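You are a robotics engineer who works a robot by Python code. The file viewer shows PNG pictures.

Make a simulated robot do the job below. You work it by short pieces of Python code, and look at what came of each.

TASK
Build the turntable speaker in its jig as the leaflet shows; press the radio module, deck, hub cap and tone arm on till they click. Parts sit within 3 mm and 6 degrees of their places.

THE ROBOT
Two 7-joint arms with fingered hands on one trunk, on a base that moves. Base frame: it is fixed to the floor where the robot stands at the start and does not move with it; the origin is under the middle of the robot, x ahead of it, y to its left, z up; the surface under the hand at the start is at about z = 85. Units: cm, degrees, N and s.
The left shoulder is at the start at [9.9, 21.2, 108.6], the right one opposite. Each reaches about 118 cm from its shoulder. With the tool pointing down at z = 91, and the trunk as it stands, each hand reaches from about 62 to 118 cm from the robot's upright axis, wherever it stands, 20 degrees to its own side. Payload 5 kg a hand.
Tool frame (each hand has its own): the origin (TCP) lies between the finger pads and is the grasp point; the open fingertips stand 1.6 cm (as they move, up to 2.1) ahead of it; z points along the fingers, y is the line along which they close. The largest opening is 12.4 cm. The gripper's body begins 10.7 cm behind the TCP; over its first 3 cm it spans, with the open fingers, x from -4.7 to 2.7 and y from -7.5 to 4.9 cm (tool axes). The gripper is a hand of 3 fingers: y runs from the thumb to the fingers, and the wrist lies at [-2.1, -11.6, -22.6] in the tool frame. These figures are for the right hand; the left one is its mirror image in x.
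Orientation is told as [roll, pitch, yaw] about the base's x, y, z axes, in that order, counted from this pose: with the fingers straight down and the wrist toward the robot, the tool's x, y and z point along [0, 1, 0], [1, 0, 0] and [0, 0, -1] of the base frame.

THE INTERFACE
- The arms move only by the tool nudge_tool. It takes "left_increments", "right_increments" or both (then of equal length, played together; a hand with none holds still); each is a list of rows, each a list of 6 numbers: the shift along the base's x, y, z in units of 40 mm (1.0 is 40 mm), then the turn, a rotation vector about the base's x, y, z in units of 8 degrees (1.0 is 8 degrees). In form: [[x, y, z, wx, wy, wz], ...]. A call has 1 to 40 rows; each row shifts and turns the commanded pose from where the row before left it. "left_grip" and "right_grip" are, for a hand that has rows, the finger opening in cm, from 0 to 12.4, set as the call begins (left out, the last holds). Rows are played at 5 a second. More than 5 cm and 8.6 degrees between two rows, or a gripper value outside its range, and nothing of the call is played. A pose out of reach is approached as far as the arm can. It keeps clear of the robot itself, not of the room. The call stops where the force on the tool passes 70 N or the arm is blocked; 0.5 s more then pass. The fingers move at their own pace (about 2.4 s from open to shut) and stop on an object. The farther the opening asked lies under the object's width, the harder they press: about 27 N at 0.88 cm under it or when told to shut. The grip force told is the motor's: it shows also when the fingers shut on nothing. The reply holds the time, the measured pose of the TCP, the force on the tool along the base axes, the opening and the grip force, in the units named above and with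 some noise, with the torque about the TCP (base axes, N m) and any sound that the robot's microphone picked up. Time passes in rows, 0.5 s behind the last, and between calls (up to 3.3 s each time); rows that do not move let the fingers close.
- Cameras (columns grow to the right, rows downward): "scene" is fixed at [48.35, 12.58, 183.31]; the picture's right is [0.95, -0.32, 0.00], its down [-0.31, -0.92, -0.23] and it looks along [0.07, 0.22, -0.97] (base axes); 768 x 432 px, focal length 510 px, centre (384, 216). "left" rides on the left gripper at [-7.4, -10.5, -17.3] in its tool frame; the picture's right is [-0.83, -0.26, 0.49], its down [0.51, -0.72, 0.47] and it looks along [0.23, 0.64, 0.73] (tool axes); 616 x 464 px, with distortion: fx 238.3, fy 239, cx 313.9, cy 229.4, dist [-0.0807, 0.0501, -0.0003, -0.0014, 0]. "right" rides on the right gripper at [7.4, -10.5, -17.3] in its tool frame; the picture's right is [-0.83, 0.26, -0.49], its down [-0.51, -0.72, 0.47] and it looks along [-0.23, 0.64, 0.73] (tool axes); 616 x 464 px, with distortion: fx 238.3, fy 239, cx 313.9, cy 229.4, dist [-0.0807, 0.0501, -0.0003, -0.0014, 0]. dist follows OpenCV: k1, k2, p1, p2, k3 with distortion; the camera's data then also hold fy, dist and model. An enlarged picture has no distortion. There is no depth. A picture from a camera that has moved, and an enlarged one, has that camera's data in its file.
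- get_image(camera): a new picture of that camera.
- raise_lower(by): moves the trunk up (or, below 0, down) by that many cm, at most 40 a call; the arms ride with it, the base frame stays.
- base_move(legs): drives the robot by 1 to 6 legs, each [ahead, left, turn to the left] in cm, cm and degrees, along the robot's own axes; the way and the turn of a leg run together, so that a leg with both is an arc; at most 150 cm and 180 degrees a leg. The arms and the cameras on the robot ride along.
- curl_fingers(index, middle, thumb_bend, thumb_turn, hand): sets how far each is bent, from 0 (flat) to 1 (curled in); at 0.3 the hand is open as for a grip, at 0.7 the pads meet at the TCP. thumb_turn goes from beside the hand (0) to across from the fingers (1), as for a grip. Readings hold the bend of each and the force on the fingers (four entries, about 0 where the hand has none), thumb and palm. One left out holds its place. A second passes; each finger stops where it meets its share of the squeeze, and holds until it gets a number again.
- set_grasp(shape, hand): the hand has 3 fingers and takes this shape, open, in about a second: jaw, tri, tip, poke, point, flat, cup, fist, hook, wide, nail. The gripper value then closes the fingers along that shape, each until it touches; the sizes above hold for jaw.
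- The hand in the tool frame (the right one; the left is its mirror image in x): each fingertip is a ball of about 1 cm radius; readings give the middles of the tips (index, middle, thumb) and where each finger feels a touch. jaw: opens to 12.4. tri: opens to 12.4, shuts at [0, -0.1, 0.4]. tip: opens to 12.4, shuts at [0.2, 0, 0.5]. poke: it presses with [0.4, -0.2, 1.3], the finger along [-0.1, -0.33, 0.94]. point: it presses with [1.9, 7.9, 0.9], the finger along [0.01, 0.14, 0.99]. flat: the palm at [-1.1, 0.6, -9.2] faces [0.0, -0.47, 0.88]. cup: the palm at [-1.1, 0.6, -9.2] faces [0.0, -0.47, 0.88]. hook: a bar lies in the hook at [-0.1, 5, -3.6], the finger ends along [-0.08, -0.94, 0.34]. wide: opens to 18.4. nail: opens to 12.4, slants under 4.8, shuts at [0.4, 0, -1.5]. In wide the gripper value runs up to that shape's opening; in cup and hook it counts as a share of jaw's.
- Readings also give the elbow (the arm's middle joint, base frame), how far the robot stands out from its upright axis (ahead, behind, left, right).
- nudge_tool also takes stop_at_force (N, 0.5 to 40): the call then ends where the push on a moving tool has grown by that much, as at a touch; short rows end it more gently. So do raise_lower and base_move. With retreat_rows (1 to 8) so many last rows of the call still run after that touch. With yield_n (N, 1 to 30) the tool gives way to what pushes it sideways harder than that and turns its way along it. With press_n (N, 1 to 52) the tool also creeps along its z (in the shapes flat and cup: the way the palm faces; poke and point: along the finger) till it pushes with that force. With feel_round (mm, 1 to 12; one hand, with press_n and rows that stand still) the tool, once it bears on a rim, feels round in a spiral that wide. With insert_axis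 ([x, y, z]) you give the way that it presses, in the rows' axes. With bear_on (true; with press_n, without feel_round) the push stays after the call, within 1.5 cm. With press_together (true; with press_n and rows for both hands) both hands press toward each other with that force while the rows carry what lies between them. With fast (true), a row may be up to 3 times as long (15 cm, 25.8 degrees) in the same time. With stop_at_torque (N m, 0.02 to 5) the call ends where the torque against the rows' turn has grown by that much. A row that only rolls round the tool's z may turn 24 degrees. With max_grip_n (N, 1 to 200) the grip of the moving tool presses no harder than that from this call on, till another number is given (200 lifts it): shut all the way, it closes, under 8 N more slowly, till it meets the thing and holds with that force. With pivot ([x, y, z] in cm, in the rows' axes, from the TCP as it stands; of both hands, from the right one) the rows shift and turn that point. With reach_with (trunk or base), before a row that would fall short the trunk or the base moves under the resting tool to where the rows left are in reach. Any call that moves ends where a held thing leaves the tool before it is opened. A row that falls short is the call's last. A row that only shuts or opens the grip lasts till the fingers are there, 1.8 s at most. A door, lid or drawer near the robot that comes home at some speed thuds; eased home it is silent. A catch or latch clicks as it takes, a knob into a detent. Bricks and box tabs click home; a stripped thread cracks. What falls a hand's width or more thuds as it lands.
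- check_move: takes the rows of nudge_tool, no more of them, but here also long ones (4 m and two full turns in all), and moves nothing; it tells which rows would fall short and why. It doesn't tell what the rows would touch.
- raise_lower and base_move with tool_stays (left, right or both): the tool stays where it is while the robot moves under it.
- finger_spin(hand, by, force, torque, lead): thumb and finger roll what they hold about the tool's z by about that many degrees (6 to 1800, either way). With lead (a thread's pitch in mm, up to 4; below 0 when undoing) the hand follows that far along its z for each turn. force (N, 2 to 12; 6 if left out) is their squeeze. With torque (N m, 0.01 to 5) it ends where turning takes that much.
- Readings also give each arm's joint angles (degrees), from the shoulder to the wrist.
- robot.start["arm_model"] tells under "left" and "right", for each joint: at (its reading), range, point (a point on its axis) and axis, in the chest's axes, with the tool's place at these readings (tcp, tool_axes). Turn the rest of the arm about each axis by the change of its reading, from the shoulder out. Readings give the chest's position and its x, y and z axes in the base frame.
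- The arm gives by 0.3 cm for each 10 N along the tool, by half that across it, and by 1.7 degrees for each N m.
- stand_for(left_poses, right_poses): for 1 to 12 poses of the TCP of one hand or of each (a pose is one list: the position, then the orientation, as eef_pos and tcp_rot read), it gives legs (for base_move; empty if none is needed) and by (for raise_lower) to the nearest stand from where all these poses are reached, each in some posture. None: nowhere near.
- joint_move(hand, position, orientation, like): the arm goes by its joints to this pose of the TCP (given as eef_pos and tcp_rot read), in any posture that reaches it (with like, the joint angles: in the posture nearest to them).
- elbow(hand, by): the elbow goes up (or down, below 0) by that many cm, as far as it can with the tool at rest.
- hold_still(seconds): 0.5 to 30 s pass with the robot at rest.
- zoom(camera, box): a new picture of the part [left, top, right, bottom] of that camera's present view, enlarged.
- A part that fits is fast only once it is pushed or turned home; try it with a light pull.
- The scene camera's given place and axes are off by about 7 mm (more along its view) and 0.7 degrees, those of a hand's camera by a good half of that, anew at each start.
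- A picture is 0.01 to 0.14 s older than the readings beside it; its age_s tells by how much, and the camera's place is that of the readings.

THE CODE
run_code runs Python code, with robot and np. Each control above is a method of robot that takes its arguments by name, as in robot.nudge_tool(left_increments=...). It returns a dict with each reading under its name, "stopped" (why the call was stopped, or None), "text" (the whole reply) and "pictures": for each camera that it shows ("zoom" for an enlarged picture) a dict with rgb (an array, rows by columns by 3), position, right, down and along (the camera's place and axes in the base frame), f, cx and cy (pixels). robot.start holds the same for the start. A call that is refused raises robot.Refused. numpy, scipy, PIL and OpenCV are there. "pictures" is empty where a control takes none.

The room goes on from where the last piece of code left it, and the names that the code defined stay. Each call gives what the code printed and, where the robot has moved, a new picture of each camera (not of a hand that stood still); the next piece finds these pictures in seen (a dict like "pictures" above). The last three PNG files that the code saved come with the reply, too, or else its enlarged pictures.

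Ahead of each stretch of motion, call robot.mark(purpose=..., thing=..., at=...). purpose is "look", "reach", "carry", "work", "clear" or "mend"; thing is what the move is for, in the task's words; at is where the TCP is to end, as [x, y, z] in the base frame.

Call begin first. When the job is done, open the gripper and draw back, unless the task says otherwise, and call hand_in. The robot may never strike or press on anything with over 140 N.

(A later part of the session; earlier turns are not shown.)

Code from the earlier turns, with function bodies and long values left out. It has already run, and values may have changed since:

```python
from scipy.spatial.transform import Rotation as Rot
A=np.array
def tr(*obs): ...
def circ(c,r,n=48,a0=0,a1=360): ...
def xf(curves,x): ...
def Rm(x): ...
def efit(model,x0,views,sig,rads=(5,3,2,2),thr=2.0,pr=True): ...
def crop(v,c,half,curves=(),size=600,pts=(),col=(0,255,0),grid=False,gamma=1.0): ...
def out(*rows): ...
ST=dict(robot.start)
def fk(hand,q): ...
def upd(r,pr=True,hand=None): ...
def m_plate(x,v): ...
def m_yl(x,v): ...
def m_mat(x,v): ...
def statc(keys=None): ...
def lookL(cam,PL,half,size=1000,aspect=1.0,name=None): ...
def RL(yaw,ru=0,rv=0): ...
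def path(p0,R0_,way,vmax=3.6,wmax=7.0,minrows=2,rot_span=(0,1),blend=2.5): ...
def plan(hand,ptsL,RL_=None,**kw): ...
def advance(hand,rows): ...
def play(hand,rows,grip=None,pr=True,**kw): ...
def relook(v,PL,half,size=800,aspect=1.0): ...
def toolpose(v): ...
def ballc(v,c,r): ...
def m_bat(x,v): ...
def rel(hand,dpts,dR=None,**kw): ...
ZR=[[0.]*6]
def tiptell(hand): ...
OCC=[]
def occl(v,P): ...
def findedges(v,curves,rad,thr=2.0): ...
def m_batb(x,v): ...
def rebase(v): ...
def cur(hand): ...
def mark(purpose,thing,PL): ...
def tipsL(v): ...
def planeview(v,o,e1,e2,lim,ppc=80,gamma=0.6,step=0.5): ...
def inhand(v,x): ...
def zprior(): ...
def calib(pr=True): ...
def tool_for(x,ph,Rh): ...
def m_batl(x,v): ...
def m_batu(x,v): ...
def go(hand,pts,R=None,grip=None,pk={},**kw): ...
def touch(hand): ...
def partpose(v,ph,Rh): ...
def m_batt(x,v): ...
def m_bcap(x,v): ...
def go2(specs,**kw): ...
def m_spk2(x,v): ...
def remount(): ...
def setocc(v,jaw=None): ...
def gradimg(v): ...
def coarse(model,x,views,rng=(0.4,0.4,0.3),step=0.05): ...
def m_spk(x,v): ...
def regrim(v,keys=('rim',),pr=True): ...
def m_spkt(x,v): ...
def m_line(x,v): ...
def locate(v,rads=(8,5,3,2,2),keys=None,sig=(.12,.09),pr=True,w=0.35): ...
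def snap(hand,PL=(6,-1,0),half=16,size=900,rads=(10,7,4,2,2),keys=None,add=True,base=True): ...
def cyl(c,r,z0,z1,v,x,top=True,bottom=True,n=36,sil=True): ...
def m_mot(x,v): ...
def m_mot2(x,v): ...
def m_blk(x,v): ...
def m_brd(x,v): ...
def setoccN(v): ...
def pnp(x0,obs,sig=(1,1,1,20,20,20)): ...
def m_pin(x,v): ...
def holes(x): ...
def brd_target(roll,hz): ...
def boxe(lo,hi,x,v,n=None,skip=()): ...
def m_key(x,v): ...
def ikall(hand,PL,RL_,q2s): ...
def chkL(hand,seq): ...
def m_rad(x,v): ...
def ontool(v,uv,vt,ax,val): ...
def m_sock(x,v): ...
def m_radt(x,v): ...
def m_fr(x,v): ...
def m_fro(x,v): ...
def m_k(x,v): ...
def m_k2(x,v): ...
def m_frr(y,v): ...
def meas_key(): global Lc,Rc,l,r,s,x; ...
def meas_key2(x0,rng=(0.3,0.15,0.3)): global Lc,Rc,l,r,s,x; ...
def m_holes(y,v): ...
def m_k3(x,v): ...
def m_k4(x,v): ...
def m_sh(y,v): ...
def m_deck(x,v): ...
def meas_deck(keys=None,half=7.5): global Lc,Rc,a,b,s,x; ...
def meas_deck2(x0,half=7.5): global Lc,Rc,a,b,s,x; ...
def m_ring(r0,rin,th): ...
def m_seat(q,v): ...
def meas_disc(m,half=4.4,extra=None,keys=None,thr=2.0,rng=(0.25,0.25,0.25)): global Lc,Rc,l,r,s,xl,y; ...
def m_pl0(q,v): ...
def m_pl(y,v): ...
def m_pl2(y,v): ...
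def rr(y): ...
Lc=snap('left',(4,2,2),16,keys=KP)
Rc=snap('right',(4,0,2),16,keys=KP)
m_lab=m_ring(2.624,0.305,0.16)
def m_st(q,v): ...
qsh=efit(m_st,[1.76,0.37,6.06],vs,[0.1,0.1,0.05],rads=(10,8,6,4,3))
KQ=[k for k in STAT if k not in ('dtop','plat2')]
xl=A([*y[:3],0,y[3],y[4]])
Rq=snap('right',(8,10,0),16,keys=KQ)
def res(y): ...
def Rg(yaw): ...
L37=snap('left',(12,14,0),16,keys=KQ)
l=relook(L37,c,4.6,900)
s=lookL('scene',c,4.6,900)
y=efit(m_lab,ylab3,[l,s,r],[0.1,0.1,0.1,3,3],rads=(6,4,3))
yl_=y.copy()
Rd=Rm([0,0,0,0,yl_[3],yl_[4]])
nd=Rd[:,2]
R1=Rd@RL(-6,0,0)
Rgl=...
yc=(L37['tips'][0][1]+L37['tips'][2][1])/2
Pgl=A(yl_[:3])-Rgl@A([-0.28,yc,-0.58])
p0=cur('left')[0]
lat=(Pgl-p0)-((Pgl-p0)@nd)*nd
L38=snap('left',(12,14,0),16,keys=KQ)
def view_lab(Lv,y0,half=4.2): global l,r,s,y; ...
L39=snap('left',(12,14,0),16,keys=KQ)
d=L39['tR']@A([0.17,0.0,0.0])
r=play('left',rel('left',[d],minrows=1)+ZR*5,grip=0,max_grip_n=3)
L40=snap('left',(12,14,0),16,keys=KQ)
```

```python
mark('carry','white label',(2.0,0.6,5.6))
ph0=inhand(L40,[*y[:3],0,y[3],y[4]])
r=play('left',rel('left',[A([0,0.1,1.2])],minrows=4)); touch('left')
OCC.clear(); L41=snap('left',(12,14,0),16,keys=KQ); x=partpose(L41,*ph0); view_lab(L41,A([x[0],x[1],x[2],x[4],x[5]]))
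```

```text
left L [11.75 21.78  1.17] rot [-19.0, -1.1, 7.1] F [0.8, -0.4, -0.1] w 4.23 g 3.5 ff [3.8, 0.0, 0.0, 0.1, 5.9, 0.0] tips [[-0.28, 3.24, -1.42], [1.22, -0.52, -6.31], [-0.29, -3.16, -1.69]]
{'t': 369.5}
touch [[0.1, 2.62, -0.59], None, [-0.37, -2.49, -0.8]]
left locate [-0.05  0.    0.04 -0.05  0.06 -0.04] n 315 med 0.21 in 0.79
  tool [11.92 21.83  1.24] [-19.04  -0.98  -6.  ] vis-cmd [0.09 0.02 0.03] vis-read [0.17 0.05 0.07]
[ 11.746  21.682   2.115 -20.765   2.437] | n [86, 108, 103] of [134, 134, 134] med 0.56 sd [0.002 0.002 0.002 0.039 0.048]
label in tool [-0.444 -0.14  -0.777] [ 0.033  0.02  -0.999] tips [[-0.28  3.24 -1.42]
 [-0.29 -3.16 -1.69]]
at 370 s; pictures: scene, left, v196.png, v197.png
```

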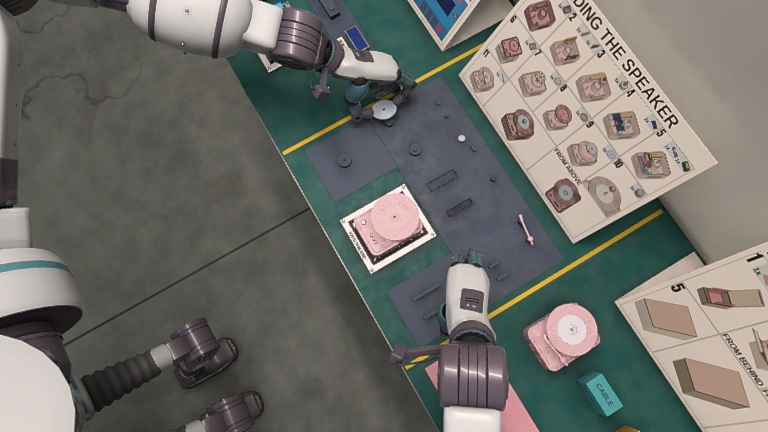

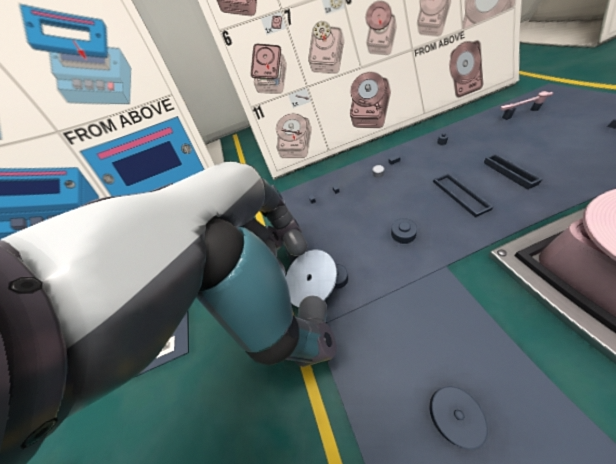

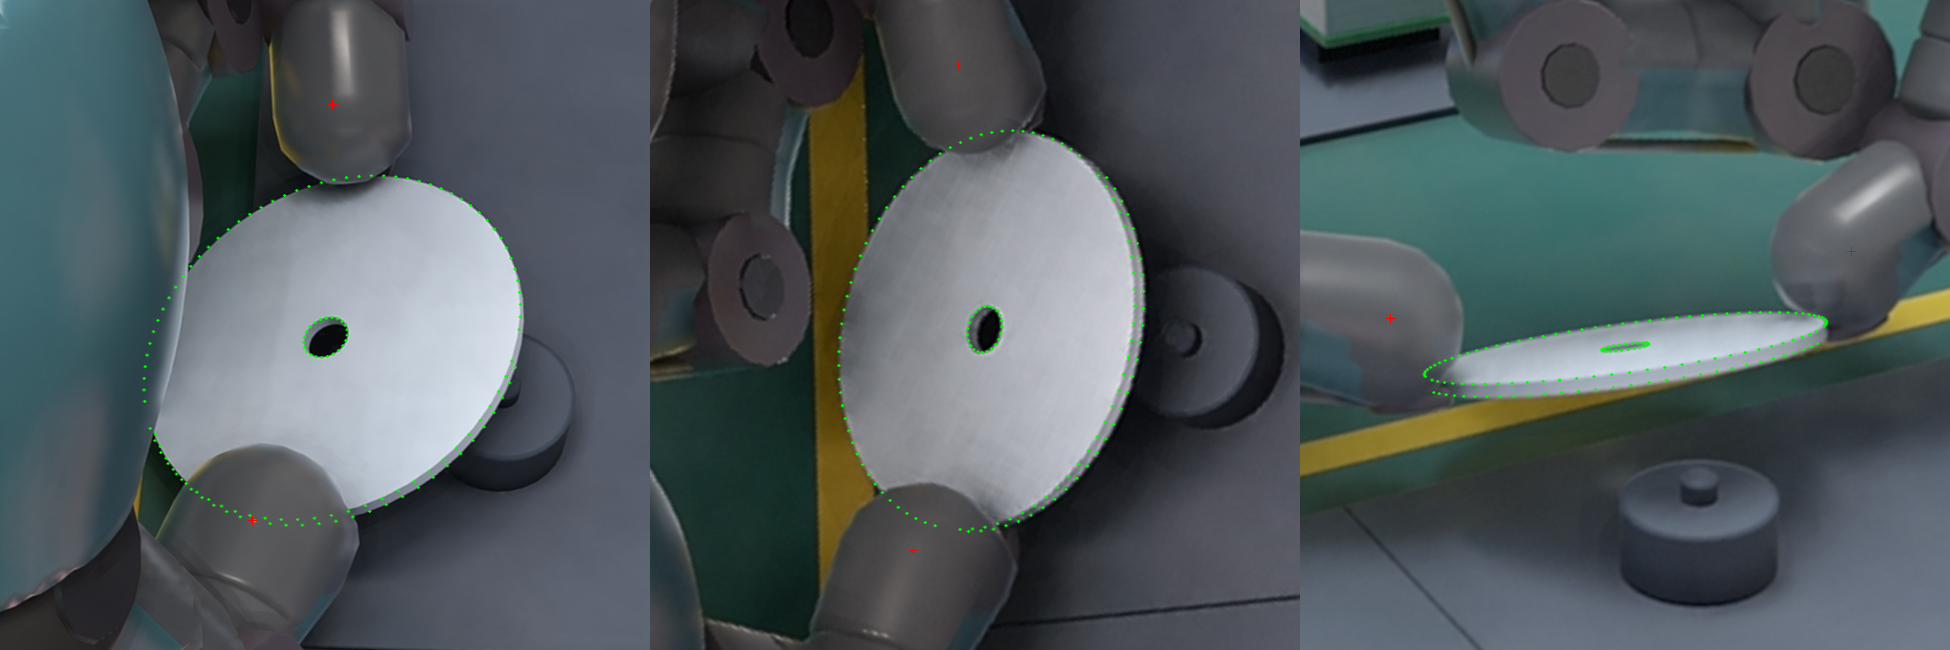

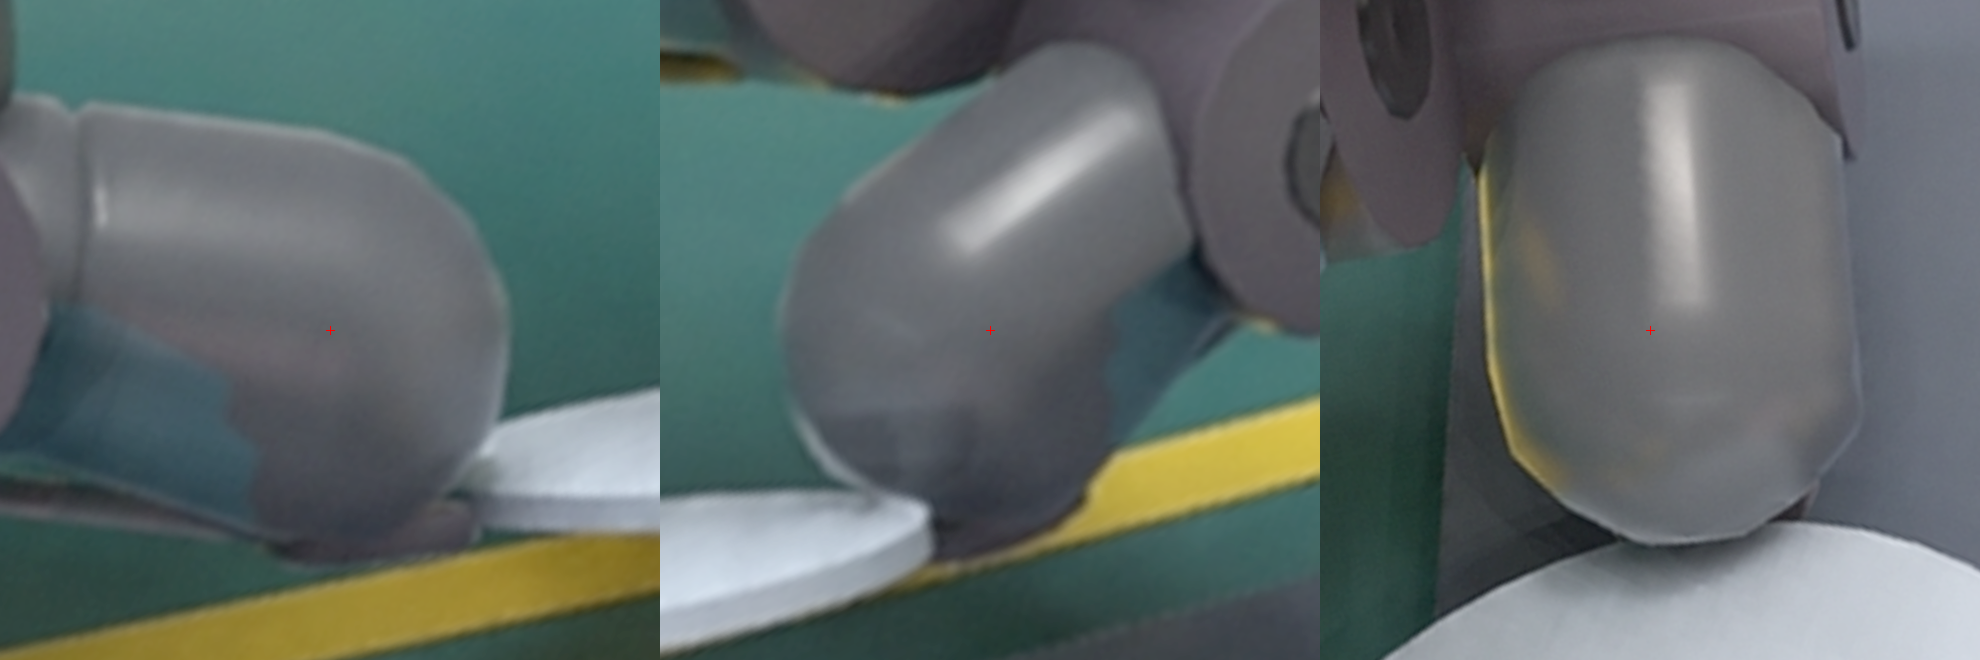

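```python
ph,Rh=inhand(L41,[*y[:3],0,y[3],y[4]]); print(ph,Rh)
def lab_tool(P,yaw,ru=0,rv=0):
    "tool pose that puts the disc level at P, heading near yaw"
    n_t=Rh[:,2]; R0_=RL(yaw,0,0); a=R0_@n_t; b=Rm([0,0,0,0,ru,rv])[:,2]; ax=np.cross(a,b)
    R=Rot.from_rotvec(ax/max(np.linalg.norm(ax),1e-9)*np.arcsin(np.linalg.norm(ax))).as_matrix()@R0_
    return A(P,float)-R@ph,R
for yaw in (-6,-20,-35,-50):
    P,R=lab_tool([qsh[0],qsh[1],5.6],yaw)
    print(yaw,P.round(2),chkL('left',[(A([11,19,6.5]),R),(P+A([0,0,2]),R),(P,R),(P+A([0,0,3]),R)]))
print(ST['left_joint angles'],robot.start['arm_model']['left'].keys() if isinstance(robot.start['arm_model']['left'],dict) else None)
print([j['range'] for j in robot.start['arm_model']['left']['joints']] if 'joints' in robot.start['arm_model']['left'] else robot.start['arm_model']['left'])
```

```text
[-0.444 -0.14  -0.777] [[ 0.111  0.993  0.033]
 [ 0.994 -0.111  0.02 ]
 [ 0.024  0.03  -0.999]]
-6 [1.93 0.86 4.84] every row is in reach
-20 [2.03 0.8  4.84] every row is in reach
-35 [2.12 0.7  4.84] every row is in reach
-50 [2.19 0.59 4.84] every row is in reach
[-20.9, 122.8, 43.3, 104.3, 89.5, -28.1, 48.5] dict_keys(['at', 'range', 'point', 'axis', 'slides', 'tcp', 'tool_axes'])
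{'at': [31.56, 76.6, 52.67, 134.62, 90.02, -104.29, 34.74], 'range': [[-66.0, 170.0], [-23.0, 147.0], [-147.0, 147.0], [2.0, 144.0], [-164.0, 164.0], [-115.0, 115.0], [-172.0, 172.0]], 'point': [[2.0, 12.79, 0.0], [2.0, 21.17, 0.0], [3.74, 35.13, -2.83], [8.2, 68.37, -5.94], [8.72, 63.52, 7.8], [8.55, 46.94, 32.83], [13.81, 46.94, 31.24]], 'axis': [[0.0, -1.0, 0.0], [0.8521, 0.0, 0.5233], [-0.1213, -0.9728, 0.1974], [0.9863, -0.1405, -0.0865], [0.0055, 0.5522, -0.8337], [-0.1652, -0.8217, -0.5454], [-0.9571, 0.0001, 0.2898]], 'slides': [False, False, False, False, False, False, False], 'tcp': [31.2, 44.8, 21.46], 'tool_axes': [[0.0001, 1.0, 0.0], [0.8074, -0.0001, 0.59], [0.59, -0.0001, -0.8074]]}
at 370 s; pictures: scene
```

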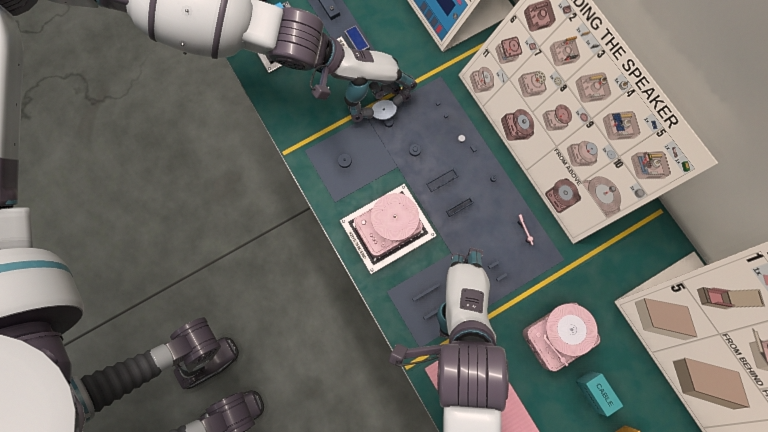

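```python
P,R=lab_tool([qsh[0],qsh[1],7.1],-30)
r=go('left',[A([11.3,20.5,5.2]),A([5.5,7.5,7.6]),P+A([0.3,0.6,0.8]),P],R,pk=dict(vmax=2.6,wmax=5,blend=2.5,rot_span=(0.03,0.7))); touch('left')
def meas_lab(half=4.0,rng=(0.25,0.25,0.25)):
    global l,r,s,y,xl,Lc,Rc,ph,Rh
    OCC.clear()
    Lc=snap('left',(4,2,2),16,keys=KQ); Rc=snap('right',(4,0,2),16,keys=KQ)
    x=partpose(Lc,ph,Rh); print('pred',x.round(3)); lc=A([1.72,0.4,x[2]-0.4])
    l=relook(Lc,lc,half+0.1,900); r=relook(Rc,lc,half+0.1,900); s=lookL('scene',lc,half+0.1,900); setoccN(Lc)
    y0=coarse(m_lab,[x[0],x[1],x[2],x[4],x[5]],[l,r],rng,0.04)
    y=efit(m_lab,y0,[l,r,s],[0.2,0.2,0.2,6,6],rads=(16,12,8,6,4,3)); xl=A([*y[:3],0,y[3],y[4]]); ph,Rh=inhand(Lc,xl); print('inhand',ph,Rh[:,2])
    ex=lambda v:m_st([qsh[0],qsh[1],6.2],v)
    out([crop(l,lc,half,m_lab(y,l),900,gamma=0.9,pts=[[qsh[0],qsh[1],6.2]]),crop(r,lc,half,m_lab(y,r),900,gamma=0.9,pts=[[qsh[0],qsh[1],6.2]])],[crop(s,lc,half,m_lab(y,s),800,pts=[[qsh[0],qsh[1],6.2]])])
meas_lab()
```

```text
left L [2.01 0.54 6.39] rot [1.9, -1.3, -16.7] F [-0.5, 0.3, 0.7] w 4.23 g 3.1 ff [3.4, 0.1, 0.0, 0.0, 6.2, 0.0] tips [[-0.28, 3.24, -1.42], [1.22, -0.52, -6.31], [-0.29, -3.16, -1.69]]
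{'t': 372.7}
touch [[0.03, 2.62, -0.63], None, [-0.4, -2.49, -0.83]]
left locate [ 0.02  0.02  0.09  0.13 -0.02 -0.04] n 246 med 0.31 in 0.71
  tool [2.13 0.66 6.41] [  1.79  -1.22 -29.82] vis-cmd [ 0.04 -0.08  0.07] vis-read [0.12 0.12 0.02]
right locate [ 0.1  -0.04  0.   -0.06  0.14 -0.06] n 373 med 0.27 in 0.79
  tool [  2.93 -18.05   8.1 ] [ 0.06  0.01 45.12] vis-cmd [-0.02 -0.03  0.  ] vis-read [-0.03 -0.09  0.12]
pred [  1.763   0.333   7.168 -23.435  -0.099  -0.011]
[ 1.767  0.325  7.15  -0.385  0.367] | n [91, 115, 55] of [134, 134, 134] med 0.67 sd [0.002 0.002 0.003 0.06  0.065]
inhand [-0.45  -0.132 -0.759] [ 0.04   0.024 -0.999]
at 373 s; pictures: scene, left, v198.png, v199.png
```

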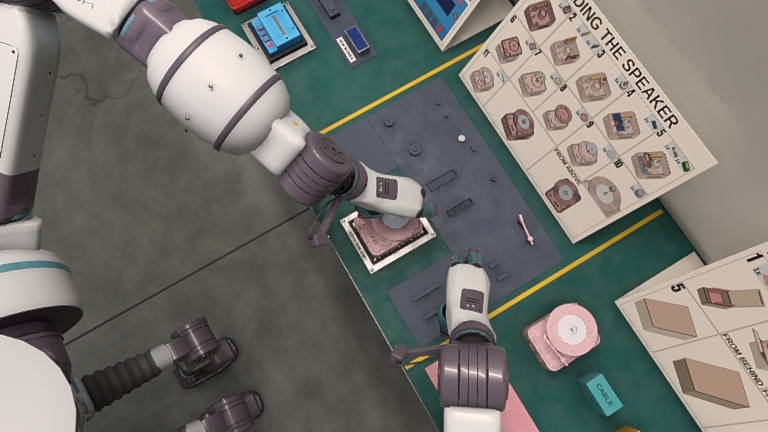

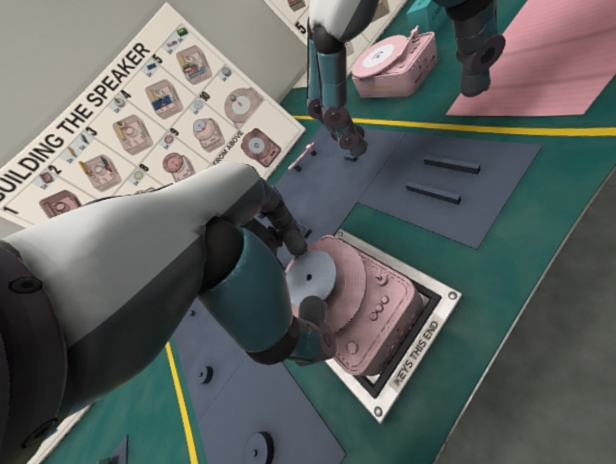

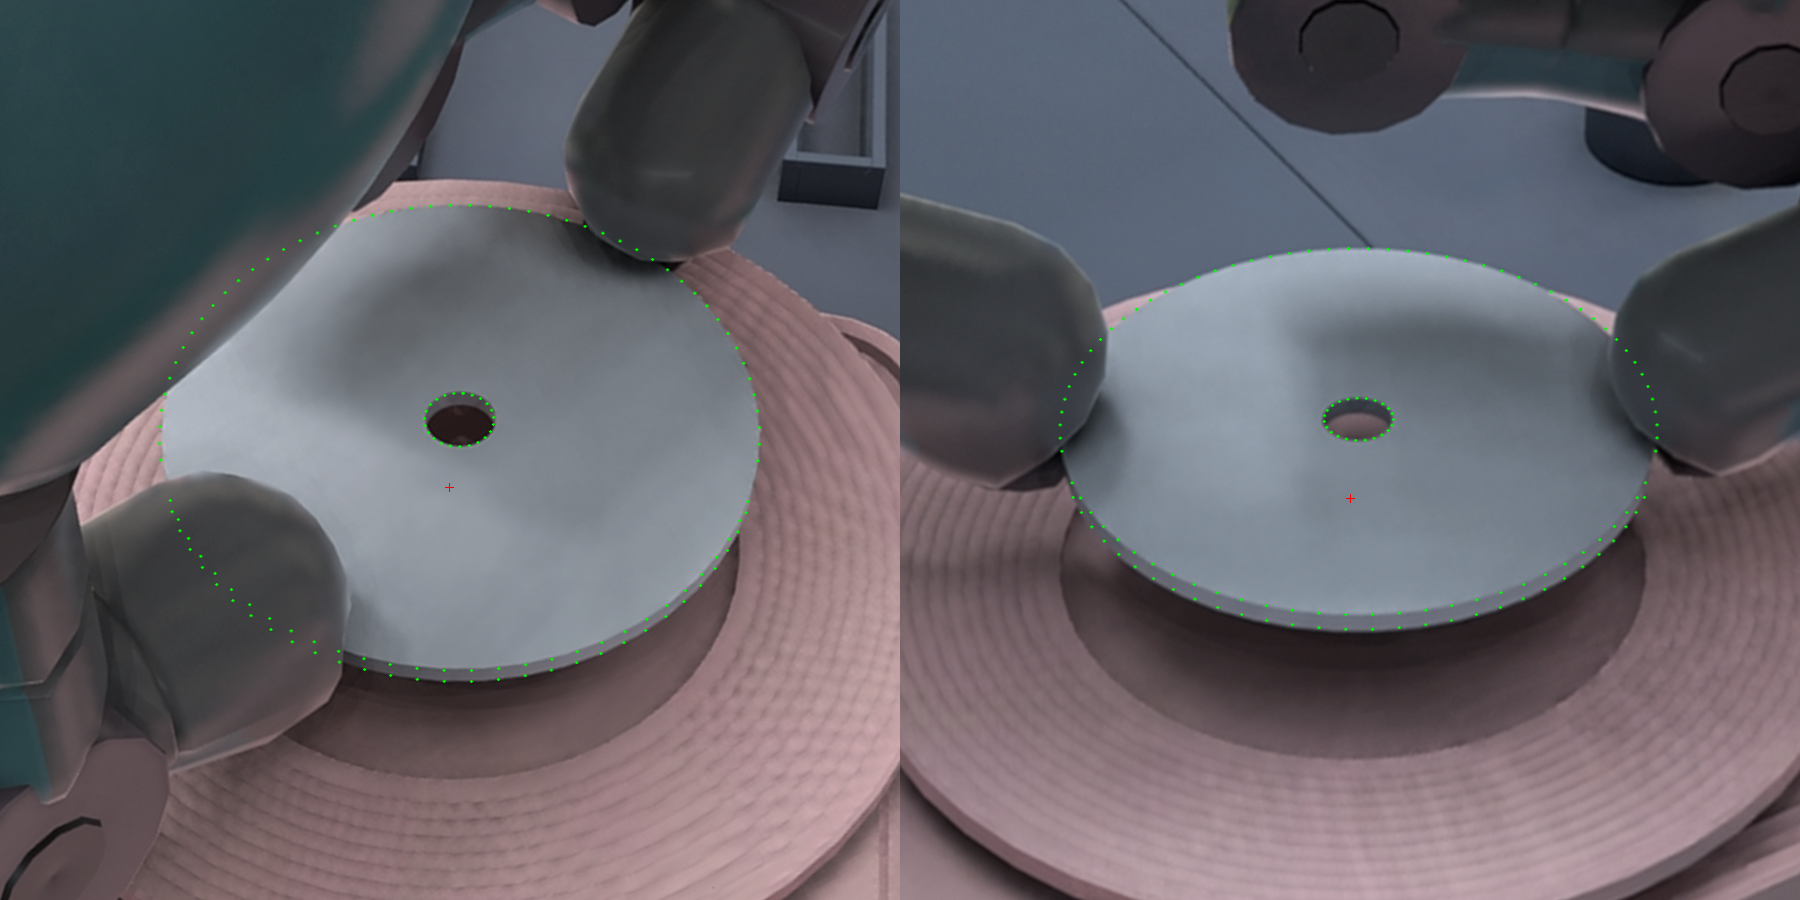

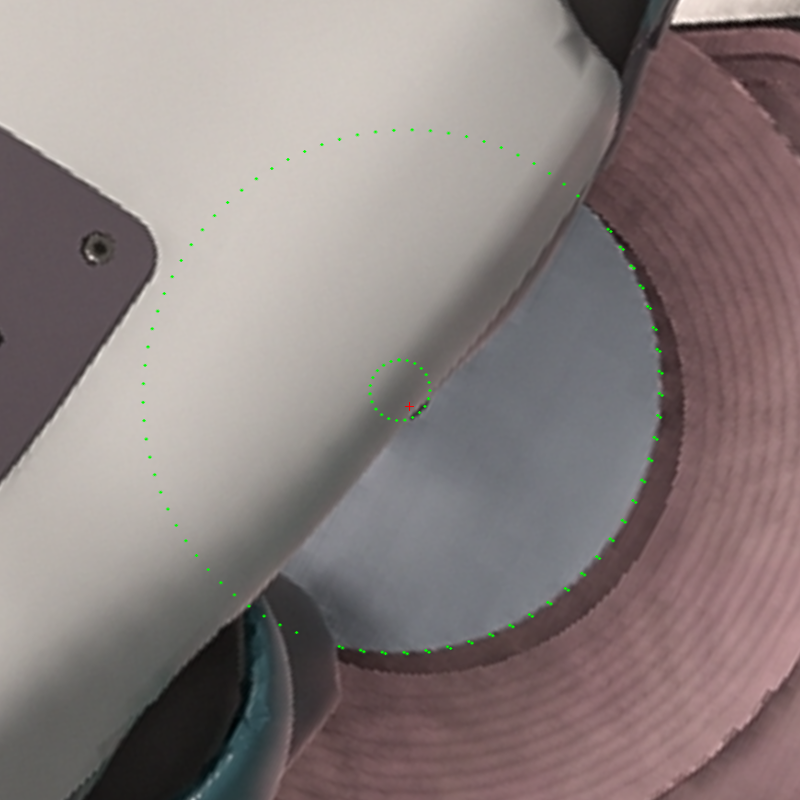

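```python
tg=A([1.735,0.405]); d=np.r_[tg-y[:2],0]
r=play('left',rel('left',[d+A([0,0,-0.3]),d+A([0,0,6.1-y[2]])],vmax=0.25,minrows=4,blend=0.15),stop_at_force=1.8); touch('left')
meas_lab(rng=(0.16,0.16,0.16))
```

```text
left L [1.9  0.83 5.54] rot [1.7, -1.2, -16.8] F [-0.5, -0.3, 0.8] w 4.24 g 3.3 ff [4.0, 0.1, 0.0, 0.1, 6.3, 0.0] tips [[-0.28, 3.24, -1.42], [1.22, -0.52, -6.31], [-0.29, -3.16, -1.69]]
{'stopped': "stopped in row 6 (left hand): the force on the tool changed by as much as was asked; the commanded pose now lies on the row's line, as far along as the tool got", 't': 374.5, 'stopped in row 6 (left hand)': "the force on the tool changed by as much as was asked; the commanded pose now lies on the row's line, as far along as the tool got"}
touch [[0.1, 2.62, -0.66], None, [-0.34, -2.48, -0.75]]
left locate [ 0.05 -0.07  0.11  0.02  0.01 -0.05] n 245 med 0.34 in 0.67
  tool [1.98 0.84 5.54] [  1.76  -1.24 -29.85] vis-cmd [0.08 0.01 0.  ] vis-read [0.08 0.01 0.  ]
right locate [ 0.12 -0.04 -0.   -0.05  0.15 -0.05] n 352 med 0.32 in 0.8
  tool [  2.94 -18.02   8.1 ] [ 0.07  0.02 45.14] vis-cmd [0.01 0.03 0.  ] vis-read [-0.01 -0.08  0.11]
pred [ 1.615  0.503  6.283 -0.029 -0.421  0.366]
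[ 1.622  0.496  6.305 -0.46   0.713] | n [90, 114, 50] of [134, 134, 134] med 0.6 sd [0.002 0.002 0.003 0.064 0.065]
inhand [-0.453 -0.122 -0.78 ] [ 0.044  0.028 -0.999]
at 374 s; pictures: scene, left, v200.png, v201.png
```

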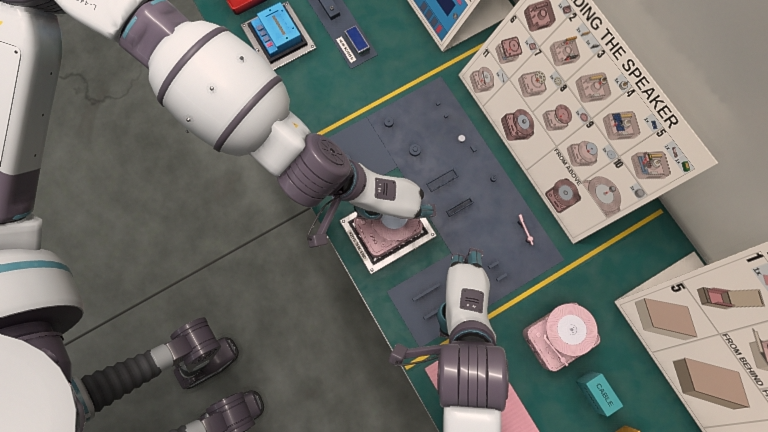

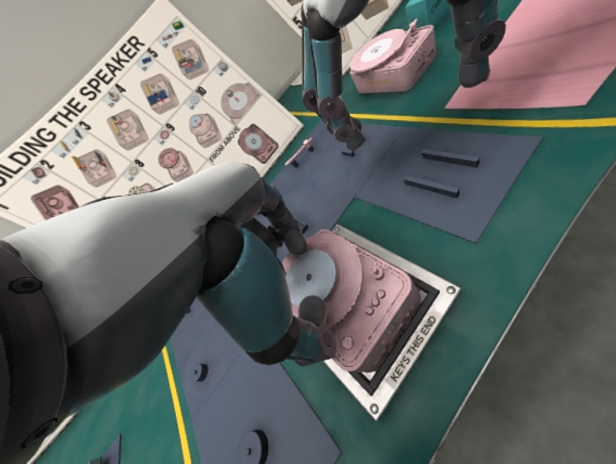

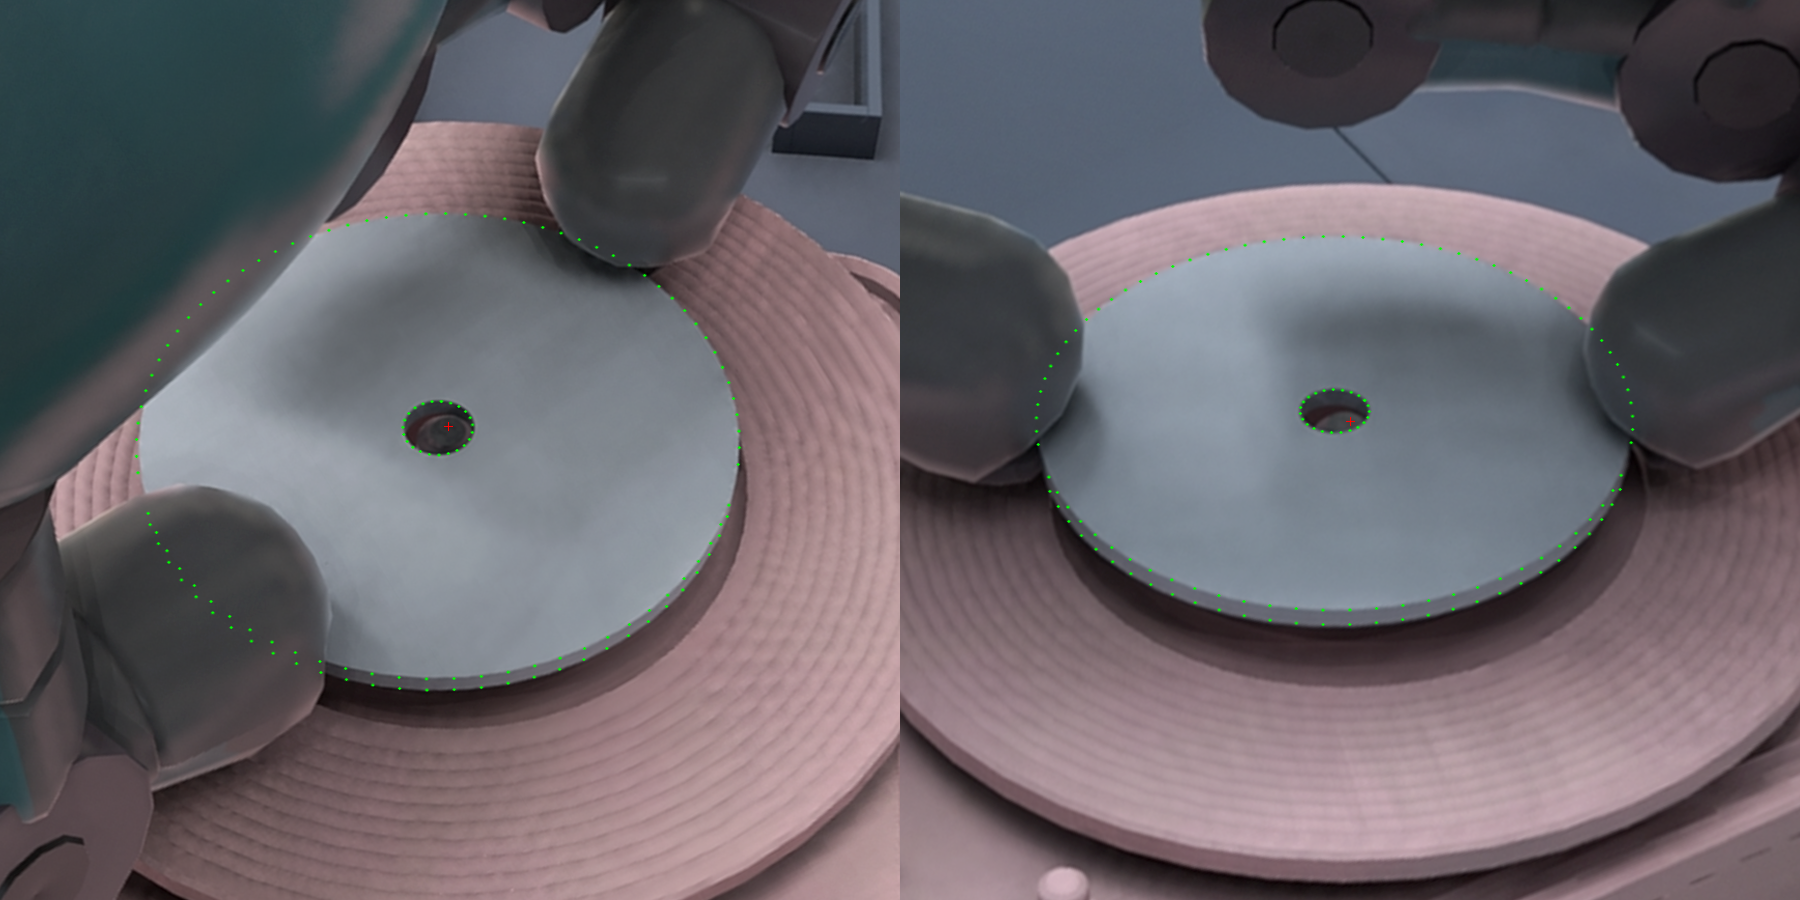

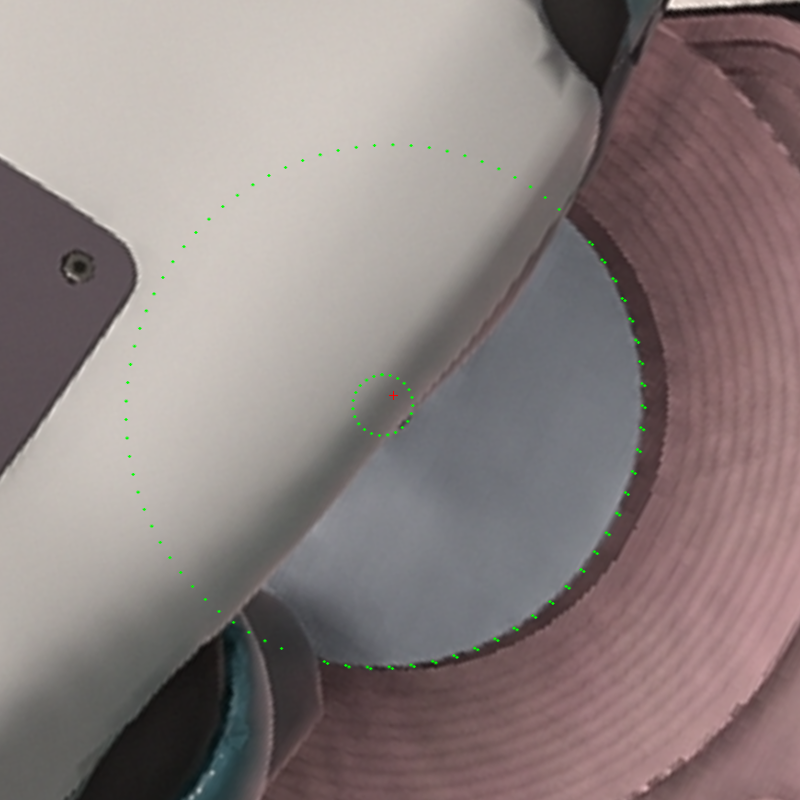

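```python
c=A([1.68,0.44,6.2])
l2=relook(Lc,c,0.9,800); r2=relook(Rc,c,0.9,800)
hole=lambda v:xf([circ([0,0,0],0.305,40),circ([0,0,-0.16],0.305,40)],[*y[:3],0,y[3],y[4]])
VV=[crop(l2,c,0.7,[],800,gamma=0.6),crop(r2,c,0.7,[],800,gamma=0.6)]
out(VV,[crop(l2,c,0.7,hole(l2)+[circ([qsh[0],qsh[1],6.2],0.14,20)],800,gamma=0.6),crop(r2,c,0.7,hole(r2)+[circ([qsh[0],qsh[1],6.2],0.14,20)],800,gamma=0.6)])
```

```text
at 374 s; pictures: v202.png, v203.png
```

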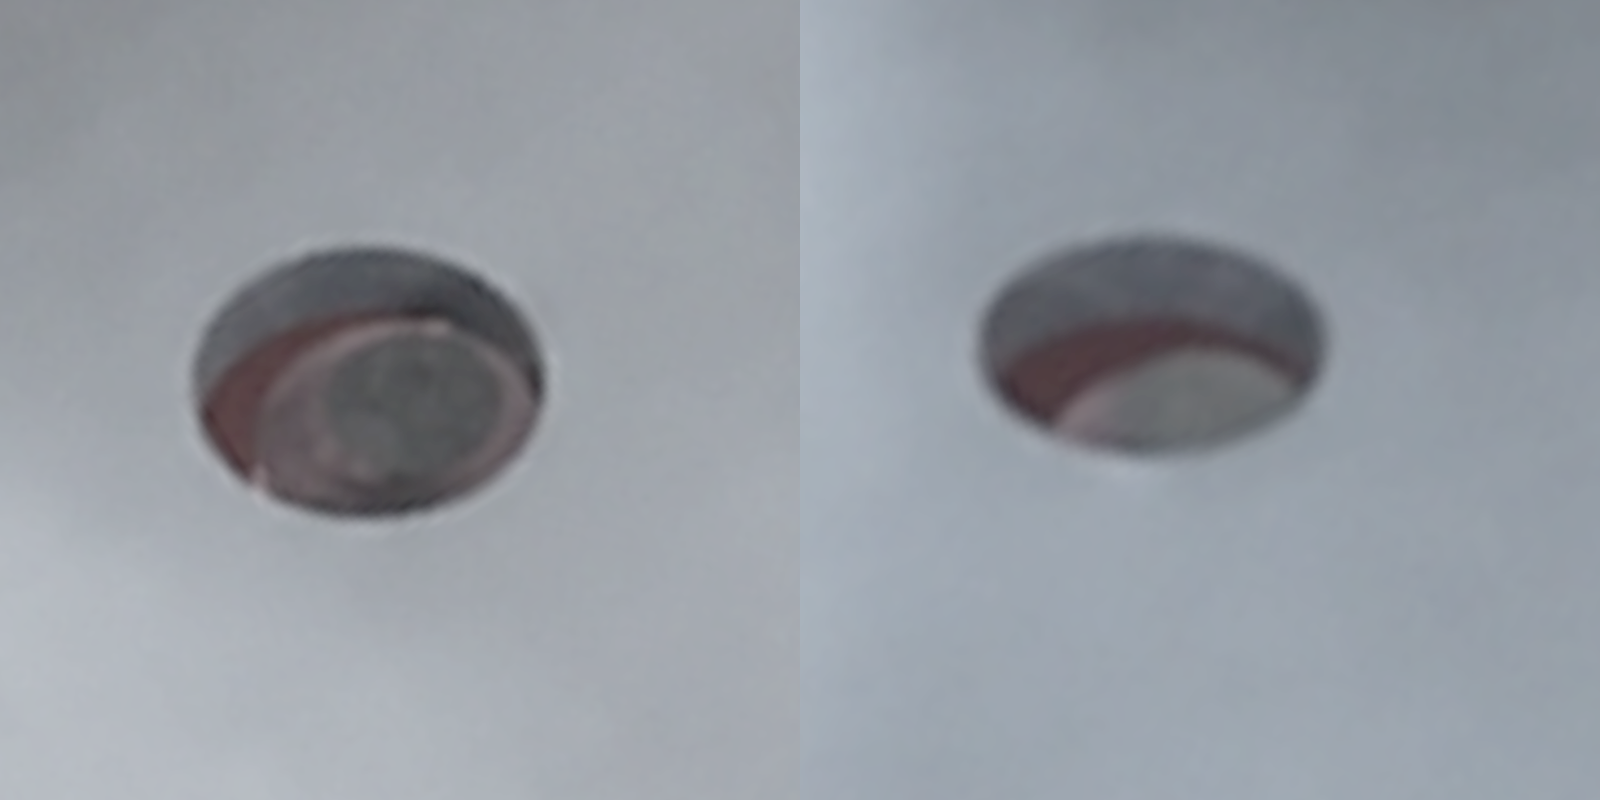

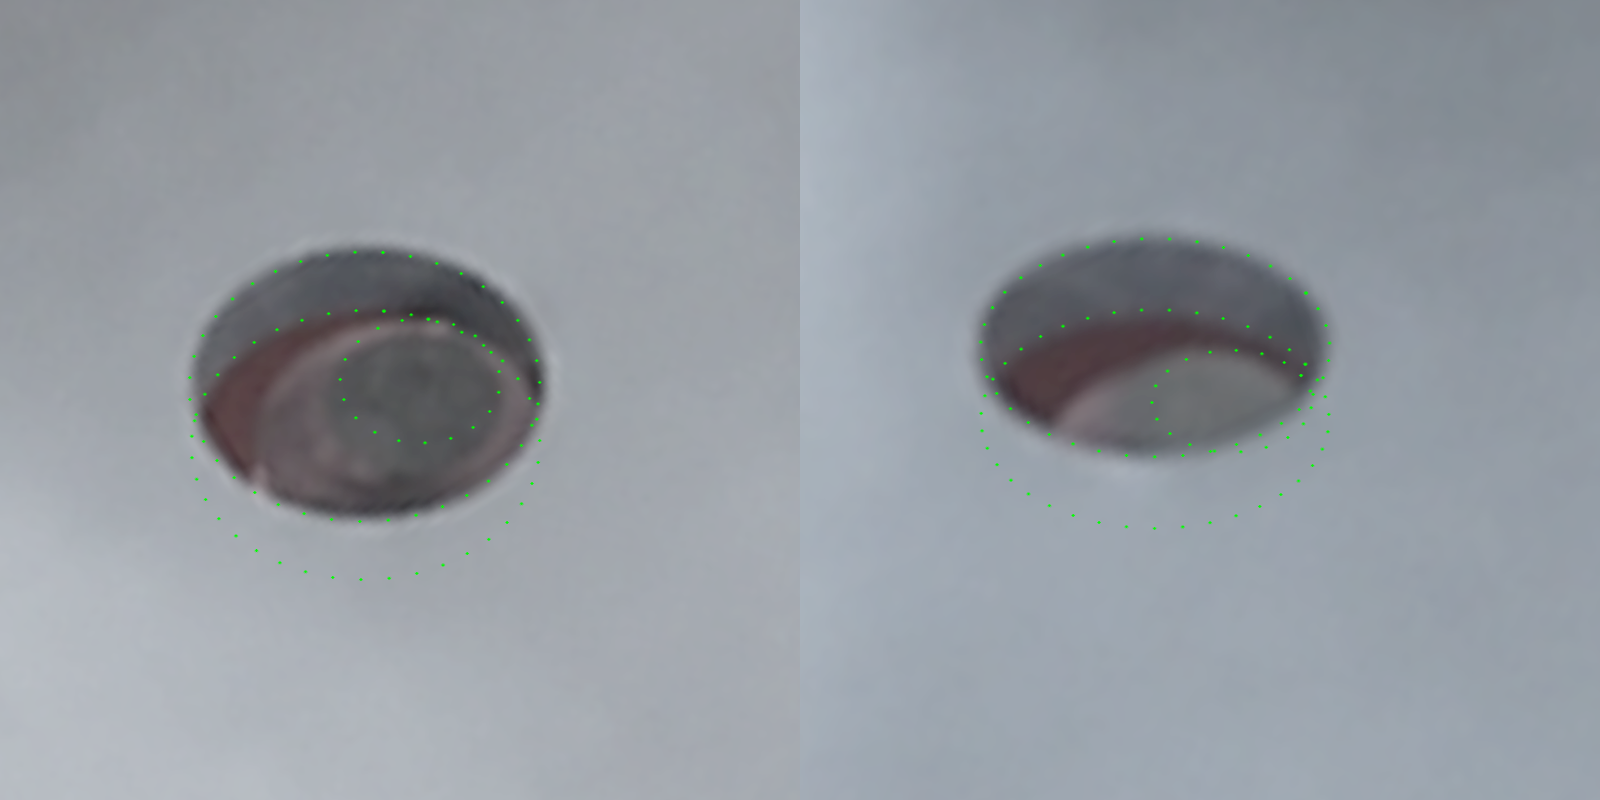

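```python
print(tr((VV[0],(412,402)),(VV[1],(1215-800,405))))
d=A([0.075,-0.065,0])
r=play('left',rel('left',[d,d+A([0,0,-0.27])],vmax=0.15,minrows=3,blend=0.05),stop_at_force=2.5); touch('left')
meas_lab(rng=(0.12,0.12,0.12))
```

```text
(array([1.695, 0.421, 6.189]), array([3.8, 3.8]))
left L [2.1  0.64 5.2 ] rot [1.7, -1.2, -16.8] F [-0.2, -0.4, 0.1] w 4.24 g 2.8 ff [3.8, 0.0, 0.0, 0.0, 6.6, 0.0] tips [[-0.28, 3.24, -1.42], [1.22, -0.52, -6.31], [-0.29, -3.16, -1.69]]
{'t': 375.5}
touch [[0.13, 2.58, -0.58], None, [-0.27, -2.54, -0.76]]
left locate [-0.   -0.01 -0.02 -0.03  0.01 -0.04] n 247 med 0.36 in 0.66
  tool [2.17 0.74 5.2 ] [  1.76  -1.21 -29.85] vis-cmd [ 0.12 -0.03 -0.07] vis-read [0.08 0.1  0.01]
right locate [ 0.13 -0.05  0.02 -0.06  0.16 -0.04] n 346 med 0.31 in 0.8
  tool [  2.94 -18.03   8.12] [ 0.06  0.03 45.15] vis-cmd [ 0.   -0.01  0.01] vis-read [-0.01 -0.09  0.13]
pred [ 1.815  0.4    5.964  0.003 -0.446  0.736]
[ 1.814  0.404  5.965 -0.443  0.711] | n [90, 112, 53] of [134, 134, 134] med 0.68 sd [0.002 0.002 0.003 0.067 0.069]
inhand [-0.45  -0.125 -0.781] [ 0.044  0.028 -0.999]
at 376 s; pictures: scene, left, v204.png, v205.png
```

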